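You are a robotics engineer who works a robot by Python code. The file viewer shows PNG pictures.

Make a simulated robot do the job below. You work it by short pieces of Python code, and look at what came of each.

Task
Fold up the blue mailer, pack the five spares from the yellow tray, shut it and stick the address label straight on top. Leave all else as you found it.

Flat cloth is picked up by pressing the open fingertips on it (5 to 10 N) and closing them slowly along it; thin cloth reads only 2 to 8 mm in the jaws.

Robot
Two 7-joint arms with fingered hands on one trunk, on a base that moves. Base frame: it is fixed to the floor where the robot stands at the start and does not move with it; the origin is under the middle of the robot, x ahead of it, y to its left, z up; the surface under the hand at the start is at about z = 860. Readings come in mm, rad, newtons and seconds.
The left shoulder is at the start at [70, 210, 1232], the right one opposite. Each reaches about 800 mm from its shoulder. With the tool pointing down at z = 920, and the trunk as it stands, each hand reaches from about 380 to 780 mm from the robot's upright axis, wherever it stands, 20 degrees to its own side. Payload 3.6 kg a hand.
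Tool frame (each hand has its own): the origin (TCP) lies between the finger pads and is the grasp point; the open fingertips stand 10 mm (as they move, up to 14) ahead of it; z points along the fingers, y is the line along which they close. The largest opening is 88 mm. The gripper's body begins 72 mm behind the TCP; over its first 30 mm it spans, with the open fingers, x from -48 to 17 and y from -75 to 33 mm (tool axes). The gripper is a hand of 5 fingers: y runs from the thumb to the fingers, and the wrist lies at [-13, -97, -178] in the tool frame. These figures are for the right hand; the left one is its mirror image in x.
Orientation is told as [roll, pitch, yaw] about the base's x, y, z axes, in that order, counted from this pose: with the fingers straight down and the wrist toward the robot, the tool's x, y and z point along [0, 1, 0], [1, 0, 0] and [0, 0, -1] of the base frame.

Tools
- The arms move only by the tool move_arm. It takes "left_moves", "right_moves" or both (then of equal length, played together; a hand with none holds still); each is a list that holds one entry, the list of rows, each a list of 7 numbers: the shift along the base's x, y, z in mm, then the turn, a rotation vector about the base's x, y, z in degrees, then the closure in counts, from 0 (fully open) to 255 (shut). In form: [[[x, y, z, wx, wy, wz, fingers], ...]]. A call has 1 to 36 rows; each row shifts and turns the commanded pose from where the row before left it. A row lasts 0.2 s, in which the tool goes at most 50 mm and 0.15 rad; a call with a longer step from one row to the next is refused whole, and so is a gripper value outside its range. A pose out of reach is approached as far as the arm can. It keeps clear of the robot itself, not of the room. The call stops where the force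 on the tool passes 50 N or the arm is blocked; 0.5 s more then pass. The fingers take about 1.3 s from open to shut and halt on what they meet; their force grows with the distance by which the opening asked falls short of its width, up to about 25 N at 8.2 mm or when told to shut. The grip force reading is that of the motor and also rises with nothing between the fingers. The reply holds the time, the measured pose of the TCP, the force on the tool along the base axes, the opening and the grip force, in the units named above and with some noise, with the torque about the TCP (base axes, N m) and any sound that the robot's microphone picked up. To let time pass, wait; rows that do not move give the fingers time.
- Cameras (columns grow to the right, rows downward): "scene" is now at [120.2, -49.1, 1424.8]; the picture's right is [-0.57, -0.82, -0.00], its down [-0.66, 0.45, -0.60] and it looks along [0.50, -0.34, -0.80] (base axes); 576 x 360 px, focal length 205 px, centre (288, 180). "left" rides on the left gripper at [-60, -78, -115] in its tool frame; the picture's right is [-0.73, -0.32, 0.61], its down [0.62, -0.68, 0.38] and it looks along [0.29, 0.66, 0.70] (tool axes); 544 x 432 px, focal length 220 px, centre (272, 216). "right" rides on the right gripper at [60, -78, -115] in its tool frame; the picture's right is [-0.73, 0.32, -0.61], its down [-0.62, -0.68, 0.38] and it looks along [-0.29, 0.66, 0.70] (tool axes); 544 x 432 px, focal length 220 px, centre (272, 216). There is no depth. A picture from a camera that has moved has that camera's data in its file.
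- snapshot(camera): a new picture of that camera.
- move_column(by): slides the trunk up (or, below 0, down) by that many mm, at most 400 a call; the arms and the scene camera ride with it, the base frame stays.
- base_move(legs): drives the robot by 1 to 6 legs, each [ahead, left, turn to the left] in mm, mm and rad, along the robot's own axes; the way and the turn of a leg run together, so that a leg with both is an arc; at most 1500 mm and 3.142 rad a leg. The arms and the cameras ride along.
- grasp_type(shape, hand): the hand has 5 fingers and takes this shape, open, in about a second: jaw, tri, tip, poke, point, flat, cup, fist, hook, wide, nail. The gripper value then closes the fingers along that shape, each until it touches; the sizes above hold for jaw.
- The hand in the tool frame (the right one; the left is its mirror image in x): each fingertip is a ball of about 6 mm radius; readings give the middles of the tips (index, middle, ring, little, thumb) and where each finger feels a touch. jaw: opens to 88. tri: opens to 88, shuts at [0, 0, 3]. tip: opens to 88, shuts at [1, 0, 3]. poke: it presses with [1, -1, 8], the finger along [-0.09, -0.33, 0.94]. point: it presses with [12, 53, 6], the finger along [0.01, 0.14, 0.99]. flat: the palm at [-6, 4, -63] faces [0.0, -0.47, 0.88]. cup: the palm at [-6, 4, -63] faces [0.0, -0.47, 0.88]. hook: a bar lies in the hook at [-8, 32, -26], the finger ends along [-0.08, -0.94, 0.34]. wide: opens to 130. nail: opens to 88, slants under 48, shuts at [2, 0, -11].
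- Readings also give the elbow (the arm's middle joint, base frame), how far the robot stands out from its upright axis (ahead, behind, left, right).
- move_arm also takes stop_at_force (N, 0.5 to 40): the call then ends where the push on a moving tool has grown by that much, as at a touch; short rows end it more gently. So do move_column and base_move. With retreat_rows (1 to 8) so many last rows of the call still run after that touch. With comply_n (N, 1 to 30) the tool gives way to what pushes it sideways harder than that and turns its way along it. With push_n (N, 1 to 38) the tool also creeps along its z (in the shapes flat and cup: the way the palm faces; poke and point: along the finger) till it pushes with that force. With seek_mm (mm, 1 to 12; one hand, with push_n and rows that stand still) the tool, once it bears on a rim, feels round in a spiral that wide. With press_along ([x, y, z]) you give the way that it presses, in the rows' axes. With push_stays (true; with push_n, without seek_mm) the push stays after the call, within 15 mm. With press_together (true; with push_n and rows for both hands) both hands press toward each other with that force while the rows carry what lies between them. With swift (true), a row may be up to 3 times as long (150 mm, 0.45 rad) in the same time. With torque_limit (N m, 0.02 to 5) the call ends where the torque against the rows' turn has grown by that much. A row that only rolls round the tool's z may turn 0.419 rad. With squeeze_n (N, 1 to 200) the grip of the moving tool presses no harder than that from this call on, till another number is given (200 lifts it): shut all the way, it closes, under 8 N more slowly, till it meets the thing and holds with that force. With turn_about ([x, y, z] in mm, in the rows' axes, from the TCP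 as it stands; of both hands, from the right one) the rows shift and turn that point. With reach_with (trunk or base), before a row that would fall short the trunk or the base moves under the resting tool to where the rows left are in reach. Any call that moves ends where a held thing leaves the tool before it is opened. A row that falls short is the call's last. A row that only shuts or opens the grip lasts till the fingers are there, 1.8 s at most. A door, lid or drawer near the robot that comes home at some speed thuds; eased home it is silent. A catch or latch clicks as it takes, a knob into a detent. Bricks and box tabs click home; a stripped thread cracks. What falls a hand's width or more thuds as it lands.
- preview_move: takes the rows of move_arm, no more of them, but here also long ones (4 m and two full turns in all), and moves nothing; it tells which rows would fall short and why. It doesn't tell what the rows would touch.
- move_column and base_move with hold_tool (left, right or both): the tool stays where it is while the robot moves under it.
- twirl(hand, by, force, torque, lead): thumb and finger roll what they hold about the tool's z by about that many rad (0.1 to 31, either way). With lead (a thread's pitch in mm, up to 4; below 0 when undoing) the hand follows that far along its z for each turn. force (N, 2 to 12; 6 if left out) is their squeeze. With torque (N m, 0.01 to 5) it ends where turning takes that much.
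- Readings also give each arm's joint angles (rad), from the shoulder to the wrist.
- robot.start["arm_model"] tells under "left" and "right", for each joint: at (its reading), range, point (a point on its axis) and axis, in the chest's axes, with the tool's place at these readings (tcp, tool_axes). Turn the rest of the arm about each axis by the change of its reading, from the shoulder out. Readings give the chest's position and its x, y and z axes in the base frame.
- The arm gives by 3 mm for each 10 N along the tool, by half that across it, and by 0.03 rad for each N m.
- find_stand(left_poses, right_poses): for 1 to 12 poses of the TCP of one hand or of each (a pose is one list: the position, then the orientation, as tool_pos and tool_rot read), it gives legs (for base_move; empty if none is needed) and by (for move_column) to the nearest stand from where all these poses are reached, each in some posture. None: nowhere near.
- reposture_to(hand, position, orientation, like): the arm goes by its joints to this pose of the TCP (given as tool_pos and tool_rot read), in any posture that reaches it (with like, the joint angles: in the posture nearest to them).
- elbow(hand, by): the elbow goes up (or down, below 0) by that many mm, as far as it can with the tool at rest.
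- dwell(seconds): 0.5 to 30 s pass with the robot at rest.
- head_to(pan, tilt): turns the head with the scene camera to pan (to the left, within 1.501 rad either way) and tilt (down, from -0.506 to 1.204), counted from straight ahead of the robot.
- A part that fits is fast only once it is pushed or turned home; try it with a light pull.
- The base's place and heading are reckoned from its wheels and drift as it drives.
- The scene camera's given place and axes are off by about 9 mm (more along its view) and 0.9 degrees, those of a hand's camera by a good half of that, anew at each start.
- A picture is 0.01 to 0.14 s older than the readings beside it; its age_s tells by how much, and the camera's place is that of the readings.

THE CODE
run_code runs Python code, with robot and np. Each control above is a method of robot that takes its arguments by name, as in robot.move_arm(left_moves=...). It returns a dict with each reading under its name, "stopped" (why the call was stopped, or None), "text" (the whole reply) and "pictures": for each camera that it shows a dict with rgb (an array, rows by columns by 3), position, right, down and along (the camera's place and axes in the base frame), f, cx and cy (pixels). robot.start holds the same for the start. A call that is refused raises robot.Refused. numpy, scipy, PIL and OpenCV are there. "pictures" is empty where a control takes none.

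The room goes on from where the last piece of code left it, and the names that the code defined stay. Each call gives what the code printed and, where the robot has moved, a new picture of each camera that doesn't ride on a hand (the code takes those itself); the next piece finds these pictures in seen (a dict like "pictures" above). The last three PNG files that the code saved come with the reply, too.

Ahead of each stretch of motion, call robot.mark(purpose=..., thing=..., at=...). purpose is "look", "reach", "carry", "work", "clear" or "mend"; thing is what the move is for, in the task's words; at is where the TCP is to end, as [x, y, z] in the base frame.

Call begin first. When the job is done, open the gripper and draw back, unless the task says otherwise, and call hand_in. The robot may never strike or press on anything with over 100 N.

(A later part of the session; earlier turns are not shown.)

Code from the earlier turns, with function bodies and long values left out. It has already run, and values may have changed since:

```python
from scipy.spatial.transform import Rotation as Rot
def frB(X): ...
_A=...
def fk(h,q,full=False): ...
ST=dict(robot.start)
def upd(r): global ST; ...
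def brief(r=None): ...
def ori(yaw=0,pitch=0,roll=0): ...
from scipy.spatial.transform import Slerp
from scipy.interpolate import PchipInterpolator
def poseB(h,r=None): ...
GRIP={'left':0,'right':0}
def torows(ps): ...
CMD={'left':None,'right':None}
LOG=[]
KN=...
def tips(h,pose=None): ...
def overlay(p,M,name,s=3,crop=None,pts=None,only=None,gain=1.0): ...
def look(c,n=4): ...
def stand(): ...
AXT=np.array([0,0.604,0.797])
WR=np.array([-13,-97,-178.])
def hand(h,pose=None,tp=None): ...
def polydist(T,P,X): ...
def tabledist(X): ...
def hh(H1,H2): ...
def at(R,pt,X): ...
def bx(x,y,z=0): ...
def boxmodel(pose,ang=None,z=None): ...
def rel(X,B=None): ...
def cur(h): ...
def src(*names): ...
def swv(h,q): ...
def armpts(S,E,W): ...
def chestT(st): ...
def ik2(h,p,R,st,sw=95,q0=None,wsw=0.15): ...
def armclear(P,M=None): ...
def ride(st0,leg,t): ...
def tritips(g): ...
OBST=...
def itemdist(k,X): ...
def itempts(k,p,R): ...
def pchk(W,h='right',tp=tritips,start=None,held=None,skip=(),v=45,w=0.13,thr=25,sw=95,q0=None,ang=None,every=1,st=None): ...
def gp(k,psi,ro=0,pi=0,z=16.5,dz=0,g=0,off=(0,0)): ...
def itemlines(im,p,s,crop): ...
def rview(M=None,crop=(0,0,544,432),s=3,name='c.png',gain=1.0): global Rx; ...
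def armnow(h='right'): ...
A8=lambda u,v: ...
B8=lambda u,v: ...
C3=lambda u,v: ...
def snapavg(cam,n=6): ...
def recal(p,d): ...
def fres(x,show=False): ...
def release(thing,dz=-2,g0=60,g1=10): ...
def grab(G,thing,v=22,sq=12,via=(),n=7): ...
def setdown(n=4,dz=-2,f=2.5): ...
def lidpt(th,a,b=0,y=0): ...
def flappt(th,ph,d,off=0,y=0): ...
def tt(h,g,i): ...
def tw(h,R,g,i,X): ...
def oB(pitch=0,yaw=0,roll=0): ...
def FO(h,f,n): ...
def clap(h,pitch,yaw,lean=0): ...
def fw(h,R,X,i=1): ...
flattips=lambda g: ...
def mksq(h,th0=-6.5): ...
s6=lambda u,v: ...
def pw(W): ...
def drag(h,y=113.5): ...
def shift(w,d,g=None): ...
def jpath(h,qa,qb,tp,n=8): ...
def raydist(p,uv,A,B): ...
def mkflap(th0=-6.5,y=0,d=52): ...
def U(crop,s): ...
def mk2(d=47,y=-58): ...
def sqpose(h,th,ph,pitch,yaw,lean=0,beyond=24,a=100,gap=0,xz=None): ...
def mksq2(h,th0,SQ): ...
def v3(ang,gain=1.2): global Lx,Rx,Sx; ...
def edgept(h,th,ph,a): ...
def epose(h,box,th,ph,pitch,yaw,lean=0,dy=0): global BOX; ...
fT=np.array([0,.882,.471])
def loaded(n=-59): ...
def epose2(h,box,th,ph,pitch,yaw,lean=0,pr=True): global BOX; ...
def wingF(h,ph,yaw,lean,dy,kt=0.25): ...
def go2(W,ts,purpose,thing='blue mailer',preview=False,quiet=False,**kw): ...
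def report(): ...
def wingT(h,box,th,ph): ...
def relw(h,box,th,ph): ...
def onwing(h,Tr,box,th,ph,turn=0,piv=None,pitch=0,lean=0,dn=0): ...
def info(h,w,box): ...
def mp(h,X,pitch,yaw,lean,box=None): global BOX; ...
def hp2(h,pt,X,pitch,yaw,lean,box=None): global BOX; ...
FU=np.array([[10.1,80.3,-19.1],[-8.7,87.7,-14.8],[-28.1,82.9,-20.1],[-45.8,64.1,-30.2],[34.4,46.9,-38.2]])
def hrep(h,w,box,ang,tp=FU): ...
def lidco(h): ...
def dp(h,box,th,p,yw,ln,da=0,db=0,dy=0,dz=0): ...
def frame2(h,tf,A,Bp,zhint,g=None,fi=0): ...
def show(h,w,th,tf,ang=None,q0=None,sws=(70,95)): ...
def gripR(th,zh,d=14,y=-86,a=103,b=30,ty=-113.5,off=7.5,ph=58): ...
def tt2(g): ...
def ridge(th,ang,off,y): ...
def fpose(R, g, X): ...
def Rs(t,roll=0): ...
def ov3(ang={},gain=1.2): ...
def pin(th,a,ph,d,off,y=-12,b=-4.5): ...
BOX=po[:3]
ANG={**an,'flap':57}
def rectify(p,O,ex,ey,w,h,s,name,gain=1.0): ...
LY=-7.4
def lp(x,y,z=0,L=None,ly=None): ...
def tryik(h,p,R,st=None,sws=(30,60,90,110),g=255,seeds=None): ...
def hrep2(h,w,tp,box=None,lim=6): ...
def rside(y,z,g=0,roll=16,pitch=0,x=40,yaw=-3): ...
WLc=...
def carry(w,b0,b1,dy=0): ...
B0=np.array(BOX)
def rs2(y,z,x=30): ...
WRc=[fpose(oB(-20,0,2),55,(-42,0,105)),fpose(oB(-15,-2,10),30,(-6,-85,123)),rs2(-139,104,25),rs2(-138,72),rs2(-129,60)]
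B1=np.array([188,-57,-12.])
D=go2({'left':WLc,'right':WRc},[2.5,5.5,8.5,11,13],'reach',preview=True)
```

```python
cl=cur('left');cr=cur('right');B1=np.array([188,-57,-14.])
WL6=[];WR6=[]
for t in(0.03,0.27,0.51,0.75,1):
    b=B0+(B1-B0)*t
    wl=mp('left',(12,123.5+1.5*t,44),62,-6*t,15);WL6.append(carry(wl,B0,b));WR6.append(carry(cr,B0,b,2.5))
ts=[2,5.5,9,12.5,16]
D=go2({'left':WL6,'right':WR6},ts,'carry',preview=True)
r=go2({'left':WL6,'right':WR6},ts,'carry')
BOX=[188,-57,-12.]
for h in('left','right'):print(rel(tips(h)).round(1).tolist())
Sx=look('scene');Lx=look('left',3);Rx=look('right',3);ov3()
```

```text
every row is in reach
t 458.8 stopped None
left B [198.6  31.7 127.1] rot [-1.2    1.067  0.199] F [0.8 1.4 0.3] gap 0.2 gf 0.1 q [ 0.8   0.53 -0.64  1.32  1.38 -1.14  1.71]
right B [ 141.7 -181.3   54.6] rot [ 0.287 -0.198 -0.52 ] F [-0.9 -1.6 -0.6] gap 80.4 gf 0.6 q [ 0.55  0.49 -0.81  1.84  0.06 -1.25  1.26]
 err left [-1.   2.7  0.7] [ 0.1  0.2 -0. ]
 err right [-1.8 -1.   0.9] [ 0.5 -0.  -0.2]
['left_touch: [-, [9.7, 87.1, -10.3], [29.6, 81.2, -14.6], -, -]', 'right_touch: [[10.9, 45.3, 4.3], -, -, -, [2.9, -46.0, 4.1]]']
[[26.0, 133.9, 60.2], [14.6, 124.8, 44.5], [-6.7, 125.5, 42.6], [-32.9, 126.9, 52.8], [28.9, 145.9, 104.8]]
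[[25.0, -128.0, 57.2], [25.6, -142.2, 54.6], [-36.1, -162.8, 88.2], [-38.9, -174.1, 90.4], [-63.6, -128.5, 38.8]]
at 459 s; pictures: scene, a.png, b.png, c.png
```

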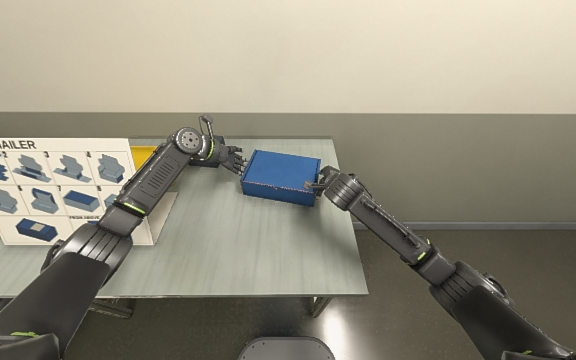

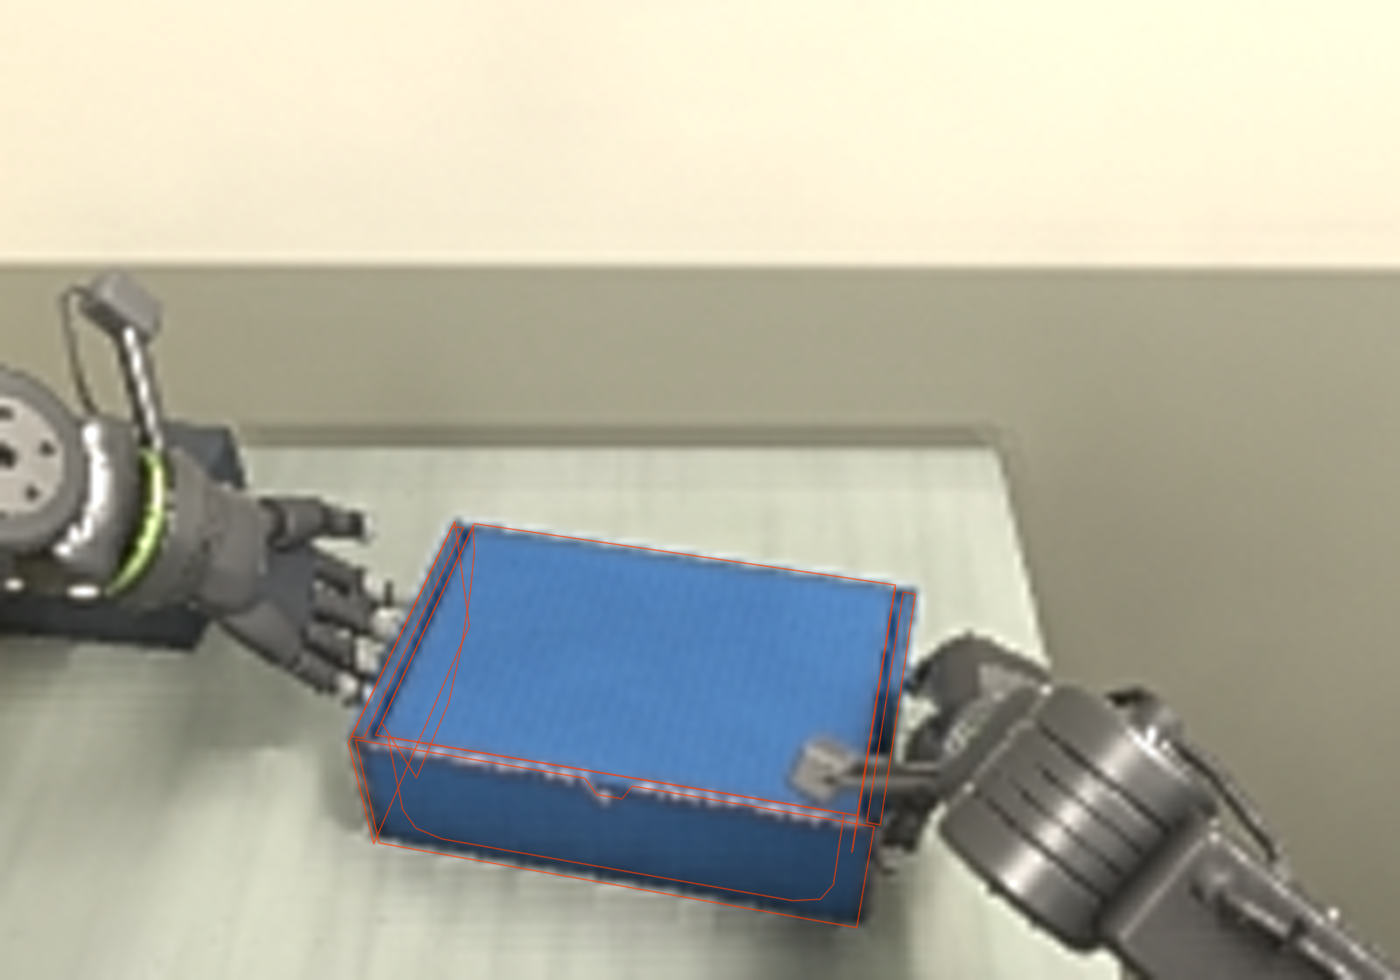

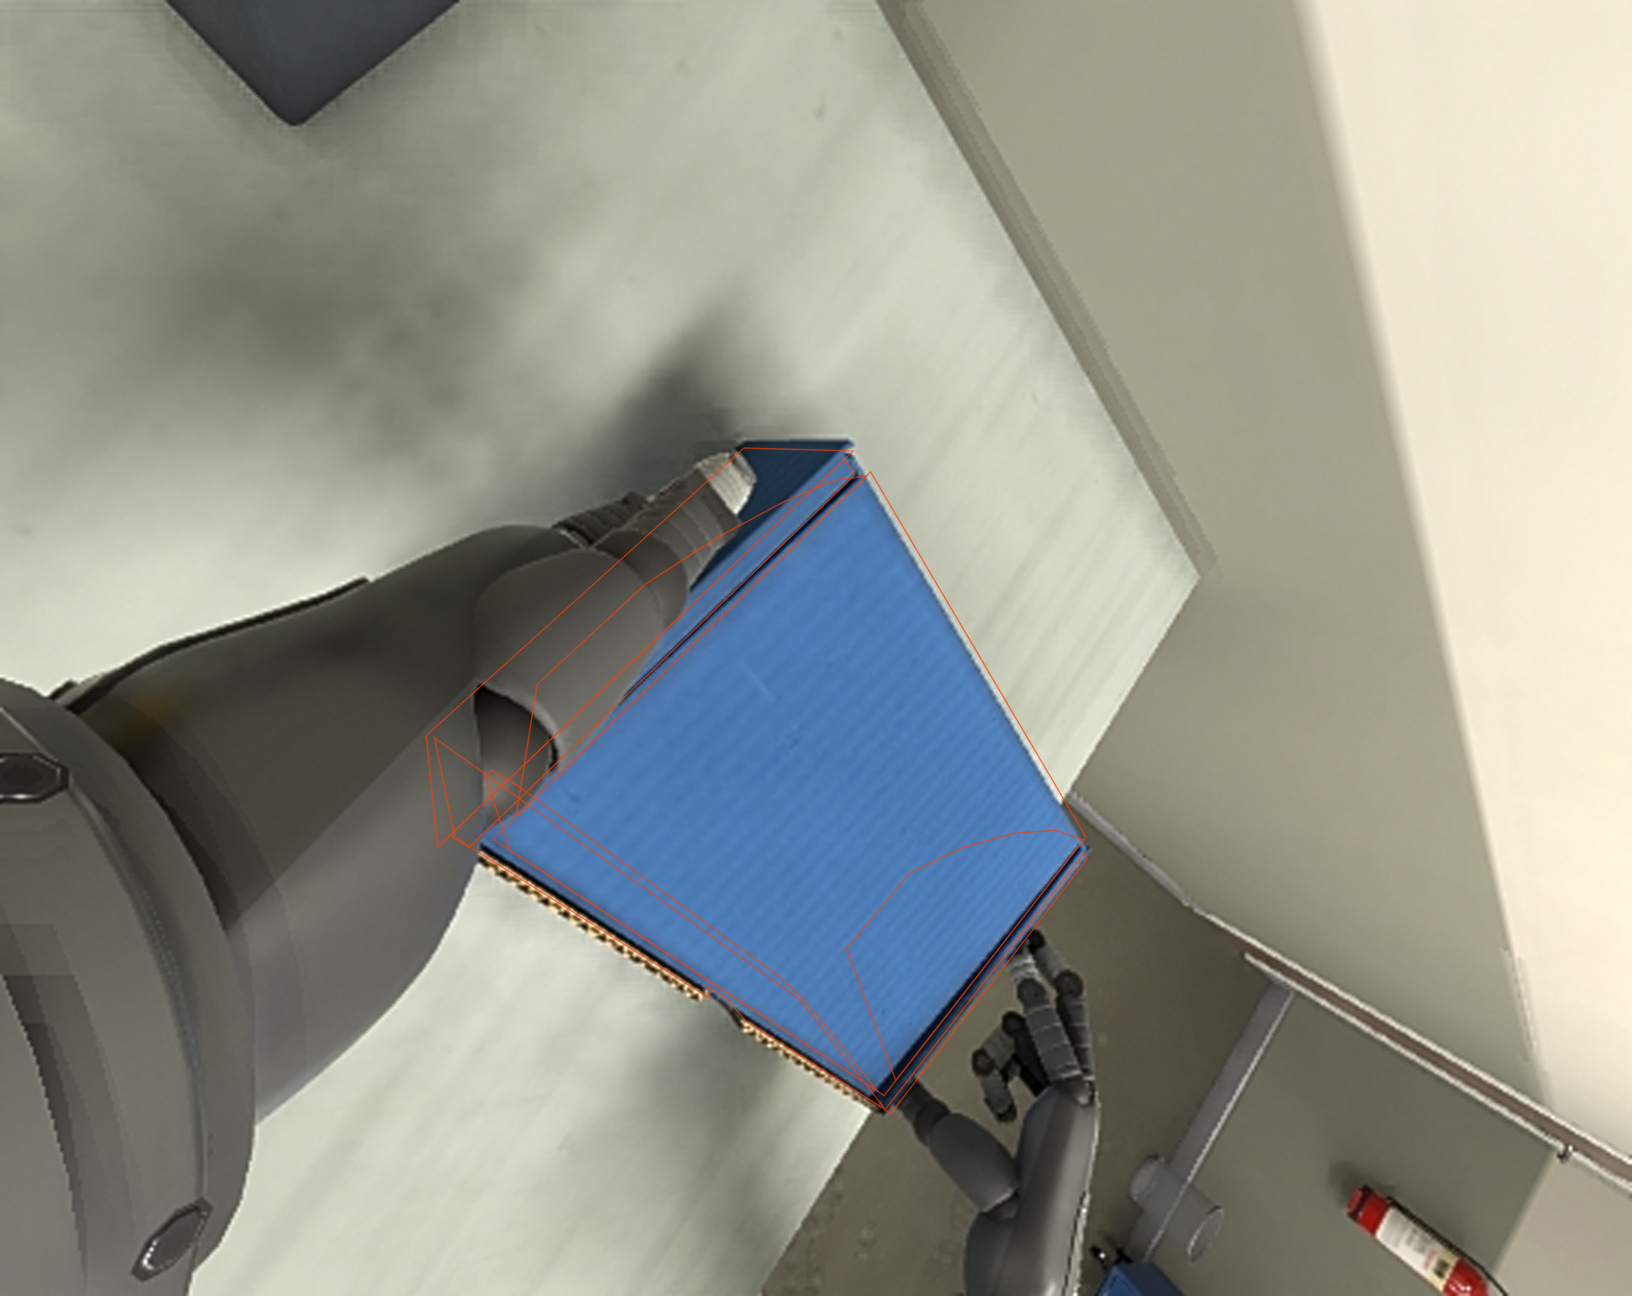

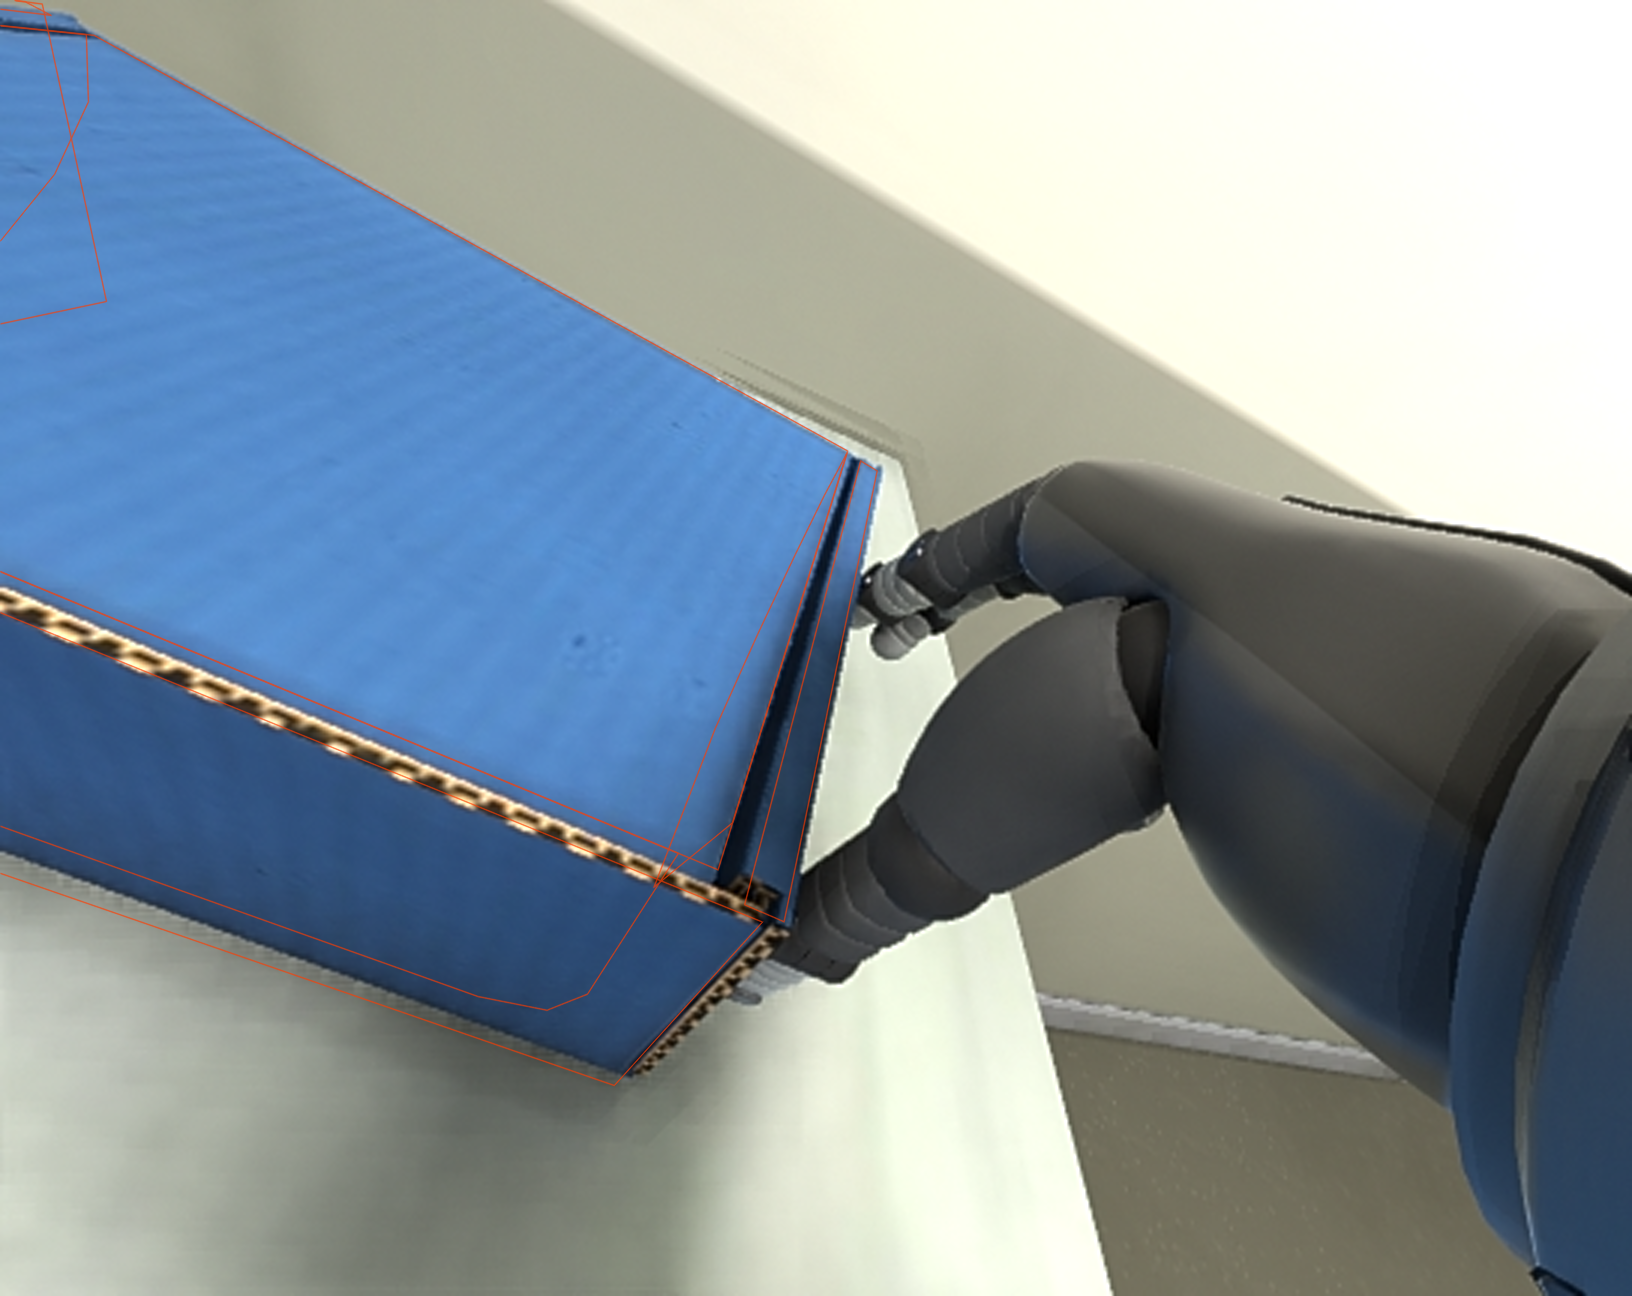

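```python
PU=np.array([[0,0,1.],[-1,0,0],[0,-1,0]])  # columns x,y,z of a palm-up hand pointing ahead
def pu(yaw,tilt=0,roll=0): return Rot.from_euler('xyz',[roll,tilt,yaw],degrees=True).as_matrix()@PU
print(PU[:,0],PU[:,1],PU[:,2],np.linalg.det(PU))
qL=np.array(ST['left_joint angles']);Rc=poseB('left')[1]
print(_A['left']['rng'].round(2).tolist())
for nm,R in(('up',pu(16)),('down',ori(16,-62,0))):print(nm,np.degrees(np.linalg.norm(Rot.from_matrix(R@Rc.T).as_rotvec())).round(),Rot.from_matrix(R@Rc.T).as_rotvec(degrees=True).round())
sd=[qL,np.array([0.3,0.4,-0.5,1.6,-1.2,-0.5,-0.8]),np.array([0.3,0.4,-0.5,1.6,1.2,0.5,-2.5]),np.array([0.3,0.4,-0.5,1.6,1.2,0.5,2.5])]
for nm,p,R in[('pick',lp(-47,-5),pu(16)),('place',bx(-43,-24.5,112),pu(16+7.4-12,20))]:
    print(nm,p.round())
    for s in sd: tryik('left',p,R,sws=(45,),seeds=[s])
print(OBST.keys());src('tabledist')
```

```text
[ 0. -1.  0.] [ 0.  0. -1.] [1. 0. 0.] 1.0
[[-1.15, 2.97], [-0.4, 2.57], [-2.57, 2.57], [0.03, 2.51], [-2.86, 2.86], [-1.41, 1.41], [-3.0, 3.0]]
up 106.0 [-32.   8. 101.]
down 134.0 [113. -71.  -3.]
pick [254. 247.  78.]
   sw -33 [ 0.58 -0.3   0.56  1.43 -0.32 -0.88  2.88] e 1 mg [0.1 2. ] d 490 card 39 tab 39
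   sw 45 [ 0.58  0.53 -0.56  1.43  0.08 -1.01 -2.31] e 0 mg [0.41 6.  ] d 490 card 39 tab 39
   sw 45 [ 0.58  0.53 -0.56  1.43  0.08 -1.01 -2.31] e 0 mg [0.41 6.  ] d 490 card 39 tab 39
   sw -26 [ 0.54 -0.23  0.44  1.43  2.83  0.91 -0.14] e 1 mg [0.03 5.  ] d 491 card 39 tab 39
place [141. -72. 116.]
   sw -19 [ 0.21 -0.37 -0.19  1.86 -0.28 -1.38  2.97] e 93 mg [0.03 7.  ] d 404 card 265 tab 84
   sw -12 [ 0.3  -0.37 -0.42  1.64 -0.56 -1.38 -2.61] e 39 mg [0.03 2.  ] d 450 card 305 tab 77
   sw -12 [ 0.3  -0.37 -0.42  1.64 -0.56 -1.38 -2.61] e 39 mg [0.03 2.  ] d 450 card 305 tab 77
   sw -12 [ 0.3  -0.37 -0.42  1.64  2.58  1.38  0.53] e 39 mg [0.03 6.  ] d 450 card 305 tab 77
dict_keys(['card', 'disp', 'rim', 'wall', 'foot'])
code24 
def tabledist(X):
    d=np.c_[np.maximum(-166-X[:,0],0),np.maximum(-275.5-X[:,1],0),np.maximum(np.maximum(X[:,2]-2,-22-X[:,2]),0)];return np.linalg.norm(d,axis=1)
at 459 s; pictures: none, as the robot has not moved
```

```python
def clr(h,w,tp,q=None):
    H=hand(h,w,tp);X,rr=H[0],H[1]
    if q is not None:
        Z_,c=chestT(stand());P=fk(h,q,True)[2]@Z_.T+c;Xa,ra=armpts(P[1],P[3],P[5]);X=np.r_[X,Xa];rr=np.r_[rr,ra]
    o={k:round(float((OBST[k](X)-rr).min())) for k in('card','disp','foot')};o['tab']=round(float((tabledist(X)-rr).min()))
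    d=np.abs(rel(X)-[0,0,38])-[80,123,39];o['box']=round(float((np.linalg.norm(np.maximum(d,0),axis=1)+np.minimum(d.max(1),0)-rr).min()));return o
Rp=ori(16,-62,0);ppre=lp(-47,-5)-Rot.from_euler('z',16,degrees=True).apply([55,0,0])+[0,0,8];print(ppre)
Zc,cc=chestT(stand())
for s in([0.5,0.5,-0.6,1.4,-1.6,-0.7,2.4],[0.5,0.5,-0.6,1.4,1.5,0.6,-0.9]):
    q1=ik2('left',ppre,Rp,stand(),sw=50,q0=np.array(s))[0];print(q1.round(2))
    for t in np.linspace(0,1,9):
        q=qL+(q1-qL)*t;pp,RR=fk('left',q)[:2];w=(Zc@pp+cc,Zc@RR)
        print(' ',t,w[0].round(),(w[1]@fT).round(2),clr('left',w,FU,q))
print(AXT,WR)
```

```text
[200.87808411 231.93498266  86.        ]
[ 0.27  0.6  -0.56  1.56 -1.22 -0.77  1.83]
  0.0 [199.  32. 130.] [ 0.44 -0.29 -0.85] {'card': 43, 'disp': 105, 'foot': 159, 'tab': 41, 'box': -2}
  0.125 [212.  72.  80.] [ 0.54 -0.03 -0.84] {'card': 42, 'disp': 54, 'foot': 152, 'tab': 5, 'box': 50}
  0.25 [222. 116.  46.] [ 0.64  0.22 -0.74] {'card': 43, 'disp': -1, 'foot': 117, 'tab': -6, 'box': 70}
  0.375 [228. 159.  28.] [ 0.71  0.41 -0.57] {'card': 44, 'disp': -13, 'foot': 80, 'tab': -4, 'box': 85}
  0.5 [231. 196.  25.] [ 0.77  0.54 -0.34] {'card': 45, 'disp': -9, 'foot': 62, 'tab': 14, 'box': 85}
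  0.625 [229. 224.  33.] [ 0.81  0.58 -0.09] {'card': 46, 'disp': -7, 'foot': 64, 'tab': 44, 'box': 65}
  0.75 [224. 239.  49.] [0.83 0.54 0.16] {'card': 49, 'disp': 21, 'foot': 74, 'tab': 62, 'box': 52}
  0.875 [215. 242.  68.] [0.82 0.42 0.39] {'card': 52, 'disp': 52, 'foot': 85, 'tab': 45, 'box': 51}
  1.0 [201. 232.  86.] [0.8  0.23 0.56] {'card': 53, 'disp': 72, 'foot': 78, 'tab': 30, 'box': 64}
[ 0.27  0.6  -0.56  1.56  1.92  0.77 -1.31]
  0.0 [199.  32. 130.] [ 0.44 -0.29 -0.85] {'card': 43, 'disp': 105, 'foot': 159, 'tab': 41, 'box': -2}
  0.125 [203.  23. 137.] [ 0.68 -0.36 -0.64] {'card': 42, 'disp': 113, 'foot': 152, 'tab': 58, 'box': -10}
  0.25 [209.  23. 142.] [ 0.85 -0.36 -0.38] {'card': 43, 'disp': 106, 'foot': 139, 'tab': 76, 'box': 6}
  0.375 [216.  33. 144.] [ 0.95 -0.29 -0.1 ] {'card': 43, 'disp': 93, 'foot': 127, 'tab': 100, 'box': 36}
  0.5 [225.  53. 142.] [ 0.97 -0.17  0.15] {'card': 45, 'disp': 79, 'foot': 115, 'tab': 94, 'box': 62}
  0.625 [231.  85. 136.] [ 0.94 -0.05  0.34] {'card': 46, 'disp': 69, 'foot': 104, 'tab': 80, 'box': 67}
  0.75 [233. 126. 124.] [0.88 0.07 0.47] {'card': 49, 'disp': 66, 'foot': 94, 'tab': 62, 'box': 76}
  0.875 [224. 177. 107.] [0.82 0.16 0.55] {'card': 52, 'disp': 76, 'foot': 85, 'tab': 45, 'box': 58}
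  1.0 [201. 232.  86.] [0.8  0.23 0.56] {'card': 53, 'disp': 72, 'foot': 78, 'tab': 30, 'box': 64}
[0.    0.604 0.797] [ -13.  -97. -178.]
at 459 s; pictures: none, as the robot has not moved
```

```python
Rpl=ori(16+7.4-12,-58,0);wpl=(bx(-46,-24.5,92),Rpl,255);HLp=hand('left',wpl,tritips(255))
print('left place',clr('left',wpl,tritips(255)));tryik('left',wpl[0],Rpl,sws=(40,),seeds=[np.array([0.5,0.1,-1,1.4,1.8,1.1,-1.5])])
def camuv(h,w,X):
    s=1 if h=='right' else -1;c=np.array([60*s,-78,-115]);rt=np.array([-0.73,0.32*s,-0.61*s]);dn=np.array([-0.62*s,-0.68,0.38]);al=np.array([-0.29*s,0.66,0.70])
    d=(np.asarray(X)-w[0])@w[1]-c;return np.c_[272+220*(d@rt)/(d@al),216+220*(d@dn)/(d@al)]
LC=np.array([bx(x,-19.5+y,76) for x,y in((-57,38),(-57,-38),(57,-38),(57,38))])
qR=np.array(ST['right_joint angles'])
for yaw,pitch,roll in[(40,-15,0),(55,-15,0),(55,-25,-10),(70,-20,0),(45,-20,15),(30,-20,25)]:
    R=ori(yaw,pitch,roll);w=fpose(R,200,(44,-19.5,81));ws=(w[0]+Rot.from_euler('z',yaw,degrees=True).apply([-25,-25,45]),R,200)
    q,e,mg,P=ik2('right',*w[:2],stand(),sw=55,q0=qR)
    print(yaw,pitch,roll,q.round(2),round(e),np.round(mg,2),round(swv('right',q)[2]),hh(hand('right',w,tritips(200)),HLp),camuv('right',ws,LC).round().astype(int).tolist())
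```

```text
left place {'card': 337, 'disp': 275, 'foot': 359, 'tab': 58, 'box': 1}
   sw 22 [ 0.35  0.05 -0.93  1.56  1.86  1.14 -1.71] e 0 mg [0.27 6.  ] d 465 card 209 tab 48
40 -15 0 [ 0.93  0.37 -0.97  1.32  0.89 -0.79  0.03] 0 [0.62 6.  ] 507 (29, 'cam', 'index') [[79, 171], [67, 283], [244, 273], [224, 204]]
55 -15 0 [ 0.99  0.34 -0.96  1.14  1.32 -0.82 -0.52] 0 [0.59 6.  ] 534 (56, 'cam', 'index') [[105, 152], [56, 234], [235, 276], [232, 209]]
55 -25 -10 [ 0.86  0.42 -0.95  1.33  1.11 -0.57 -0.43] 0 [0.82 2.  ] 507 (38, 'cam', 'palm') [[85, 130], [32, 217], [226, 278], [217, 210]]
70 -20 0 [ 1.05  0.28 -0.95  0.86  1.75 -0.94 -1.1 ] 0 [0.47 6.  ] 568 (65, 'index', 'index') [[128, 149], [59, 195], [223, 279], [235, 220]]
45 -20 15 [ 0.96  0.36 -0.94  1.08  1.56 -0.75 -0.51] 0 [0.66 6.  ] 543 (57, 'thumb', 'index') [[102, 202], [76, 286], [253, 285], [233, 224]]
30 -20 25 [ 0.89  0.4  -0.93  1.19  1.43 -0.63 -0.16] 0 [0.79 6.  ] 528 (49, 'thumb', 'index') [[100, 244], [109, 335], [270, 284], [233, 230]]
at 459 s; pictures: none, as the robot has not moved
```

```python
def chkD(D,tp,q=None,every=1):
    for h in D:
        qq=np.array(ST[h+'_joint angles']);sw0=swv(h,qq)[0]
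        for i,w in enumerate(D[h]):
            a=0 if i==0 else np.linalg.norm(Rot.from_matrix(w[1]@D[h][i-1][1].T).as_rotvec());s=0 if i==0 else np.linalg.norm(w[0]-D[h][i-1][0])
            if i%every==0 or a>0.149 or s>49:print(h,i,w[0].round(),'s%.0f a%.3f'%(s,a),clr(h,w,tp[h] if tp[h] is not None else tritips(w[2])))
def play(D,purpose,thing,preview=False,**kw):
    rows={h+'_moves':[torows(D[h])] for h in D}
    if preview: print(robot.preview_move(**rows)['text'].split('\n')[0]);return
    h0='left' if 'left' in D else 'right'
    robot.mark(purpose=purpose,thing=thing,at=[float(x) for x in frB(D[h0][-1][0])])
    r=upd(robot.move_arm(**rows,**kw));LOG.append(r)
    for h in D: GRIP[h]=int(round(D[h][-1][2]));CMD[h]=None
    brief(r)
    for h in D: print(' err',h,(poseB(h)[0]-D[h][-1][0]).round(1),np.round(Rot.from_matrix(poseB(h)[1]@D[h][-1][1].T).as_rotvec(degrees=True),1))
    print([l for l in r['text'].split('\n') if not any(l.startswith(k) for k in KN) and 'allow' not in l]);return r
q1=ik2('left',ppre,Rp,stand(),sw=45,q0=np.array([0.5,0.5,-0.6,1.4,1.5,0.6,-0.9]))[0]
N=25;e=np.ones(N);e[:3]=[0.05,0.35,0.8];e[-2:]=[0.8,0.4];tq=np.r_[0,np.cumsum(e)]/e.sum()
cl=cur('left');pp,RR=fk('left',qL)[:2];dp=cl[0]-(Zc@pp+cc);dR=Rot.from_matrix(cl[1]@(Zc@RR).T).as_rotvec()
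bump=PchipInterpolator([0,1,2,3,5,12,N],[0,0.2,0.55,0.85,1,0.7,0])(np.arange(N+1));Dl=[]
for t,b in zip(tq,bump):
    pp,RR=fk('left',qL+(q1-qL)*t)[:2];Dl.append((Zc@pp+cc+dp*(1-t)+b*np.array([0,30,6]),Rot.from_rotvec(dR*(1-t)).as_matrix()@Zc@RR,0))
Rw=ori(50,-18,8);wsb=fpose(Rw,200,(42,-92,128));cr=cur('right');slr=Slerp([0,1],Rot.from_matrix([cr[1],Rw]))
Dr=go2({'right':[(cr[0]+bx(0,-12,10)-bx(0,0,0),cr[1],20),fpose(slr(.12).as_matrix(),40,(30,-150,112)),fpose(slr(.55).as_matrix(),130,(38,-128,138)),wsb,wsb]},[2.5,7,13,19,25],'reach',preview=True)['right']
D={'left':Dl,'right':Dr};chkD(D,{'left':FU,'right':None},every=2);play(D,'','',preview=True)
print(min(hh(hand('left',a,FU),hand('right',b,tritips(b[2]))) for a,b in zip(Dl,Dr)))
```

```text
every row is in reach
left 0 [199.  32. 127.] s0 a0.000 {'card': 67, 'disp': 105, 'foot': 206, 'tab': 38, 'box': -2}
left 2 [199.  46. 132.] s9 a0.049 {'card': 51, 'disp': 92, 'foot': 199, 'tab': 43, 'box': 12}
left 4 [202.  51. 139.] s4 a0.137 {'card': 40, 'disp': 89, 'foot': 184, 'tab': 56, 'box': 17}
left 6 [205.  49. 144.] s3 a0.134 {'card': 39, 'disp': 88, 'foot': 170, 'tab': 70, 'box': 21}
left 8 [209.  49. 147.] s3 a0.131 {'card': 41, 'disp': 82, 'foot': 158, 'tab': 84, 'box': 34}
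left 10 [215.  53. 148.] s4 a0.129 {'card': 43, 'disp': 77, 'foot': 145, 'tab': 101, 'box': 53}
left 12 [221.  63. 146.] s6 a0.128 {'card': 46, 'disp': 71, 'foot': 133, 'tab': 111, 'box': 75}
left 14 [227.  79. 143.] s9 a0.128 {'card': 48, 'disp': 67, 'foot': 123, 'tab': 98, 'box': 76}
left 16 [231. 100. 138.] s12 a0.129 {'card': 50, 'disp': 68, 'foot': 113, 'tab': 84, 'box': 79}
left 18 [233. 127. 129.] s15 a0.132 {'card': 52, 'disp': 65, 'foot': 105, 'tab': 71, 'box': 84}
left 20 [230. 158. 118.] s17 a0.135 {'card': 54, 'disp': 69, 'foot': 98, 'tab': 59, 'box': 69}
left 22 [220. 193. 104.] s20 a0.139 {'card': 56, 'disp': 79, 'foot': 92, 'tab': 47, 'box': 60}
left 24 [205. 226.  90.] s18 a0.115 {'card': 58, 'disp': 76, 'foot': 87, 'tab': 36, 'box': 63}
right 0 [ 142. -181.   55.] s0 a0.000 {'card': 405, 'disp': 378, 'foot': 440, 'tab': 36, 'box': -3}
right 2 [ 140. -189.   59.] s6 a0.000 {'card': 412, 'disp': 386, 'foot': 448, 'tab': 40, 'box': 4}
right 4 [ 140. -196.   72.] s9 a0.031 {'card': 424, 'disp': 393, 'foot': 463, 'tab': 54, 'box': 14}
right 6 [ 142. -202.   97.] s13 a0.033 {'card': 436, 'disp': 396, 'foot': 482, 'tab': 78, 'box': 22}
right 8 [ 146. -203.  114.] s8 a0.071 {'card': 449, 'disp': 394, 'foot': 499, 'tab': 95, 'box': 33}
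right 10 [ 156. -202.  127.] s8 a0.088 {'card': 466, 'disp': 388, 'foot': 506, 'tab': 108, 'box': 44}
right 12 [ 168. -200.  136.] s7 a0.088 {'card': 483, 'disp': 382, 'foot': 502, 'tab': 117, 'box': 50}
right 14 [ 179. -196.  136.] s7 a0.092 {'card': 491, 'disp': 374, 'foot': 495, 'tab': 119, 'box': 48}
right 16 [ 191. -181.  133.] s10 a0.092 {'card': 477, 'disp': 357, 'foot': 479, 'tab': 116, 'box': 39}
right 18 [ 199. -169.  130.] s6 a0.092 {'card': 465, 'disp': 344, 'foot': 467, 'tab': 114, 'box': 35}
right 20 [ 200. -168.  130.] s0 a0.000 {'card': 464, 'disp': 343, 'foot': 467, 'tab': 114, 'box': 35}
right 22 [ 200. -168.  130.] s0 a0.000 {'card': 464, 'disp': 343, 'foot': 467, 'tab': 114, 'box': 35}
right 24 [ 200. -168.  130.] s0 a0.000 {'card': 464, 'disp': 343, 'foot': 467, 'tab': 114, 'box': 35}
every row is in reach
(229, 'collar', 'cam')
at 459 s; pictures: scene
```

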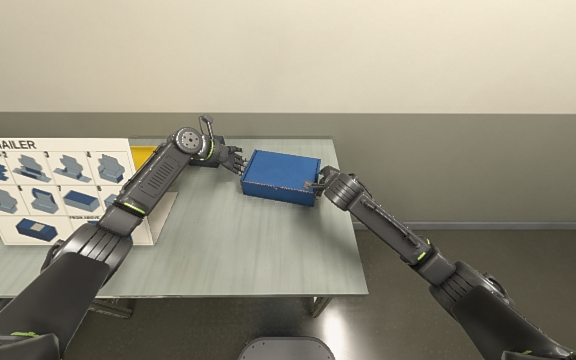

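```python
Dl=[]
for t,b in zip(tq,bump):
    pp,RR=fk('left',qL+(q1-qL)*t)[:2];Dl.append((Zc@pp+cc+dp*(1-t)+b*np.array([0,20,12]),Rot.from_rotvec(dR*(1-t)).as_matrix()@Zc@RR,0))
mins=[]
for i in(2,3,5,7,10,14,18,22,25):
    o=[]
    for sw in(45,80):
        q=ik2('left',*Dl[i][:2],stand(),sw=sw,q0=qL+(q1-qL)*tq[i])[0];o.append(clr('left',Dl[i],FU,q))
    print(i,o[0],o[1]['card']);mins+=[o[0]['card'],o[1]['card'],o[0]['box']+12]
D={'left':Dl,'right':Dr}
if min(mins)>14:
    r=play(D,'reach','address label')
    robot.mark(purpose='reach',thing='address label',at=[float(x) for x in frB(poseB('left')[0])])
    upd(robot.grasp_type(shape='tri',hand='left'));GRIP['left']=0;brief()
    Sx=look('scene');Lx=look('left',3);Rx=look('right',3)
    M=boxmodel(BOX,ANG);M={k:M[k] for k in('lid','F','sL','sR')};M['lab']=(None,np.array([lp(x,y) for x,y in((-57,38),(-57,-38),(57,-38),(57,38))]))
    overlay(Sx,M,'a.png',7,(150,95,350,235));overlay(Lx,M,'b.png',3);overlay(Rx,M,'c.png',3)
```

```text
2 {'card': 36, 'disp': 98, 'foot': 159, 'tab': 46, 'box': 6} 28
3 {'card': 32, 'disp': 98, 'foot': 156, 'tab': 54, 'box': 9} 24
5 {'card': 30, 'disp': 99, 'foot': 151, 'tab': 70, 'box': 10} 22
7 {'card': 31, 'disp': 95, 'foot': 142, 'tab': 82, 'box': 20} 22
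10 {'card': 35, 'disp': 86, 'foot': 128, 'tab': 99, 'box': 49} 26
14 {'card': 39, 'disp': 73, 'foot': 110, 'tab': 89, 'box': 74} 35
18 {'card': 45, 'disp': 68, 'foot': 95, 'tab': 70, 'box': 81} 36
22 {'card': 50, 'disp': 80, 'foot': 83, 'tab': 44, 'box': 59} 43
25 {'card': 54, 'disp': 72, 'foot': 78, 'tab': 30, 'box': 64} 47
t 464.3 stopped None
left B [201.  229.5  85.6] rot [ 0.005 -1.08   0.052] F [0.6 0.5 0.1] gap 0.2 gf 0.0 q [ 0.16 -0.08  0.25  1.57  0.71  0.04 -0.83]
right B [ 200.5 -167.1  127.8] rot [ 0.133 -0.316  0.66 ] F [ 0.5 -0.4 -0.5] gap 19.3 gf 0.0 q [ 0.96  0.56 -0.86  1.32  1.49 -0.9  -0.48]
 err left [ 0.1 -2.4 -0.4] [ 0.1  0.2 -0.5]
 err right [ 0.6  0.4 -2.2] [-0.2 -0.3 -0. ]
[]
t 465.2 stopped None
left B [201.1 229.4  85.7] rot [ 0.003 -1.08   0.052] F [-0.4 -0.3  0.4] gap 83.8 gf 0.0 q [ 0.16 -0.08  0.25  1.57  0.71  0.03 -0.83]
right B [ 200.5 -167.   127.8] rot [ 0.133 -0.316  0.66 ] F [ 0.7 -0.2 -0.2] gap 19.3 gf 0.1 q [ 0.96  0.56 -0.86  1.32  1.49 -0.9  -0.48]
at 465 s; pictures: scene, a.png, b.png, c.png
```

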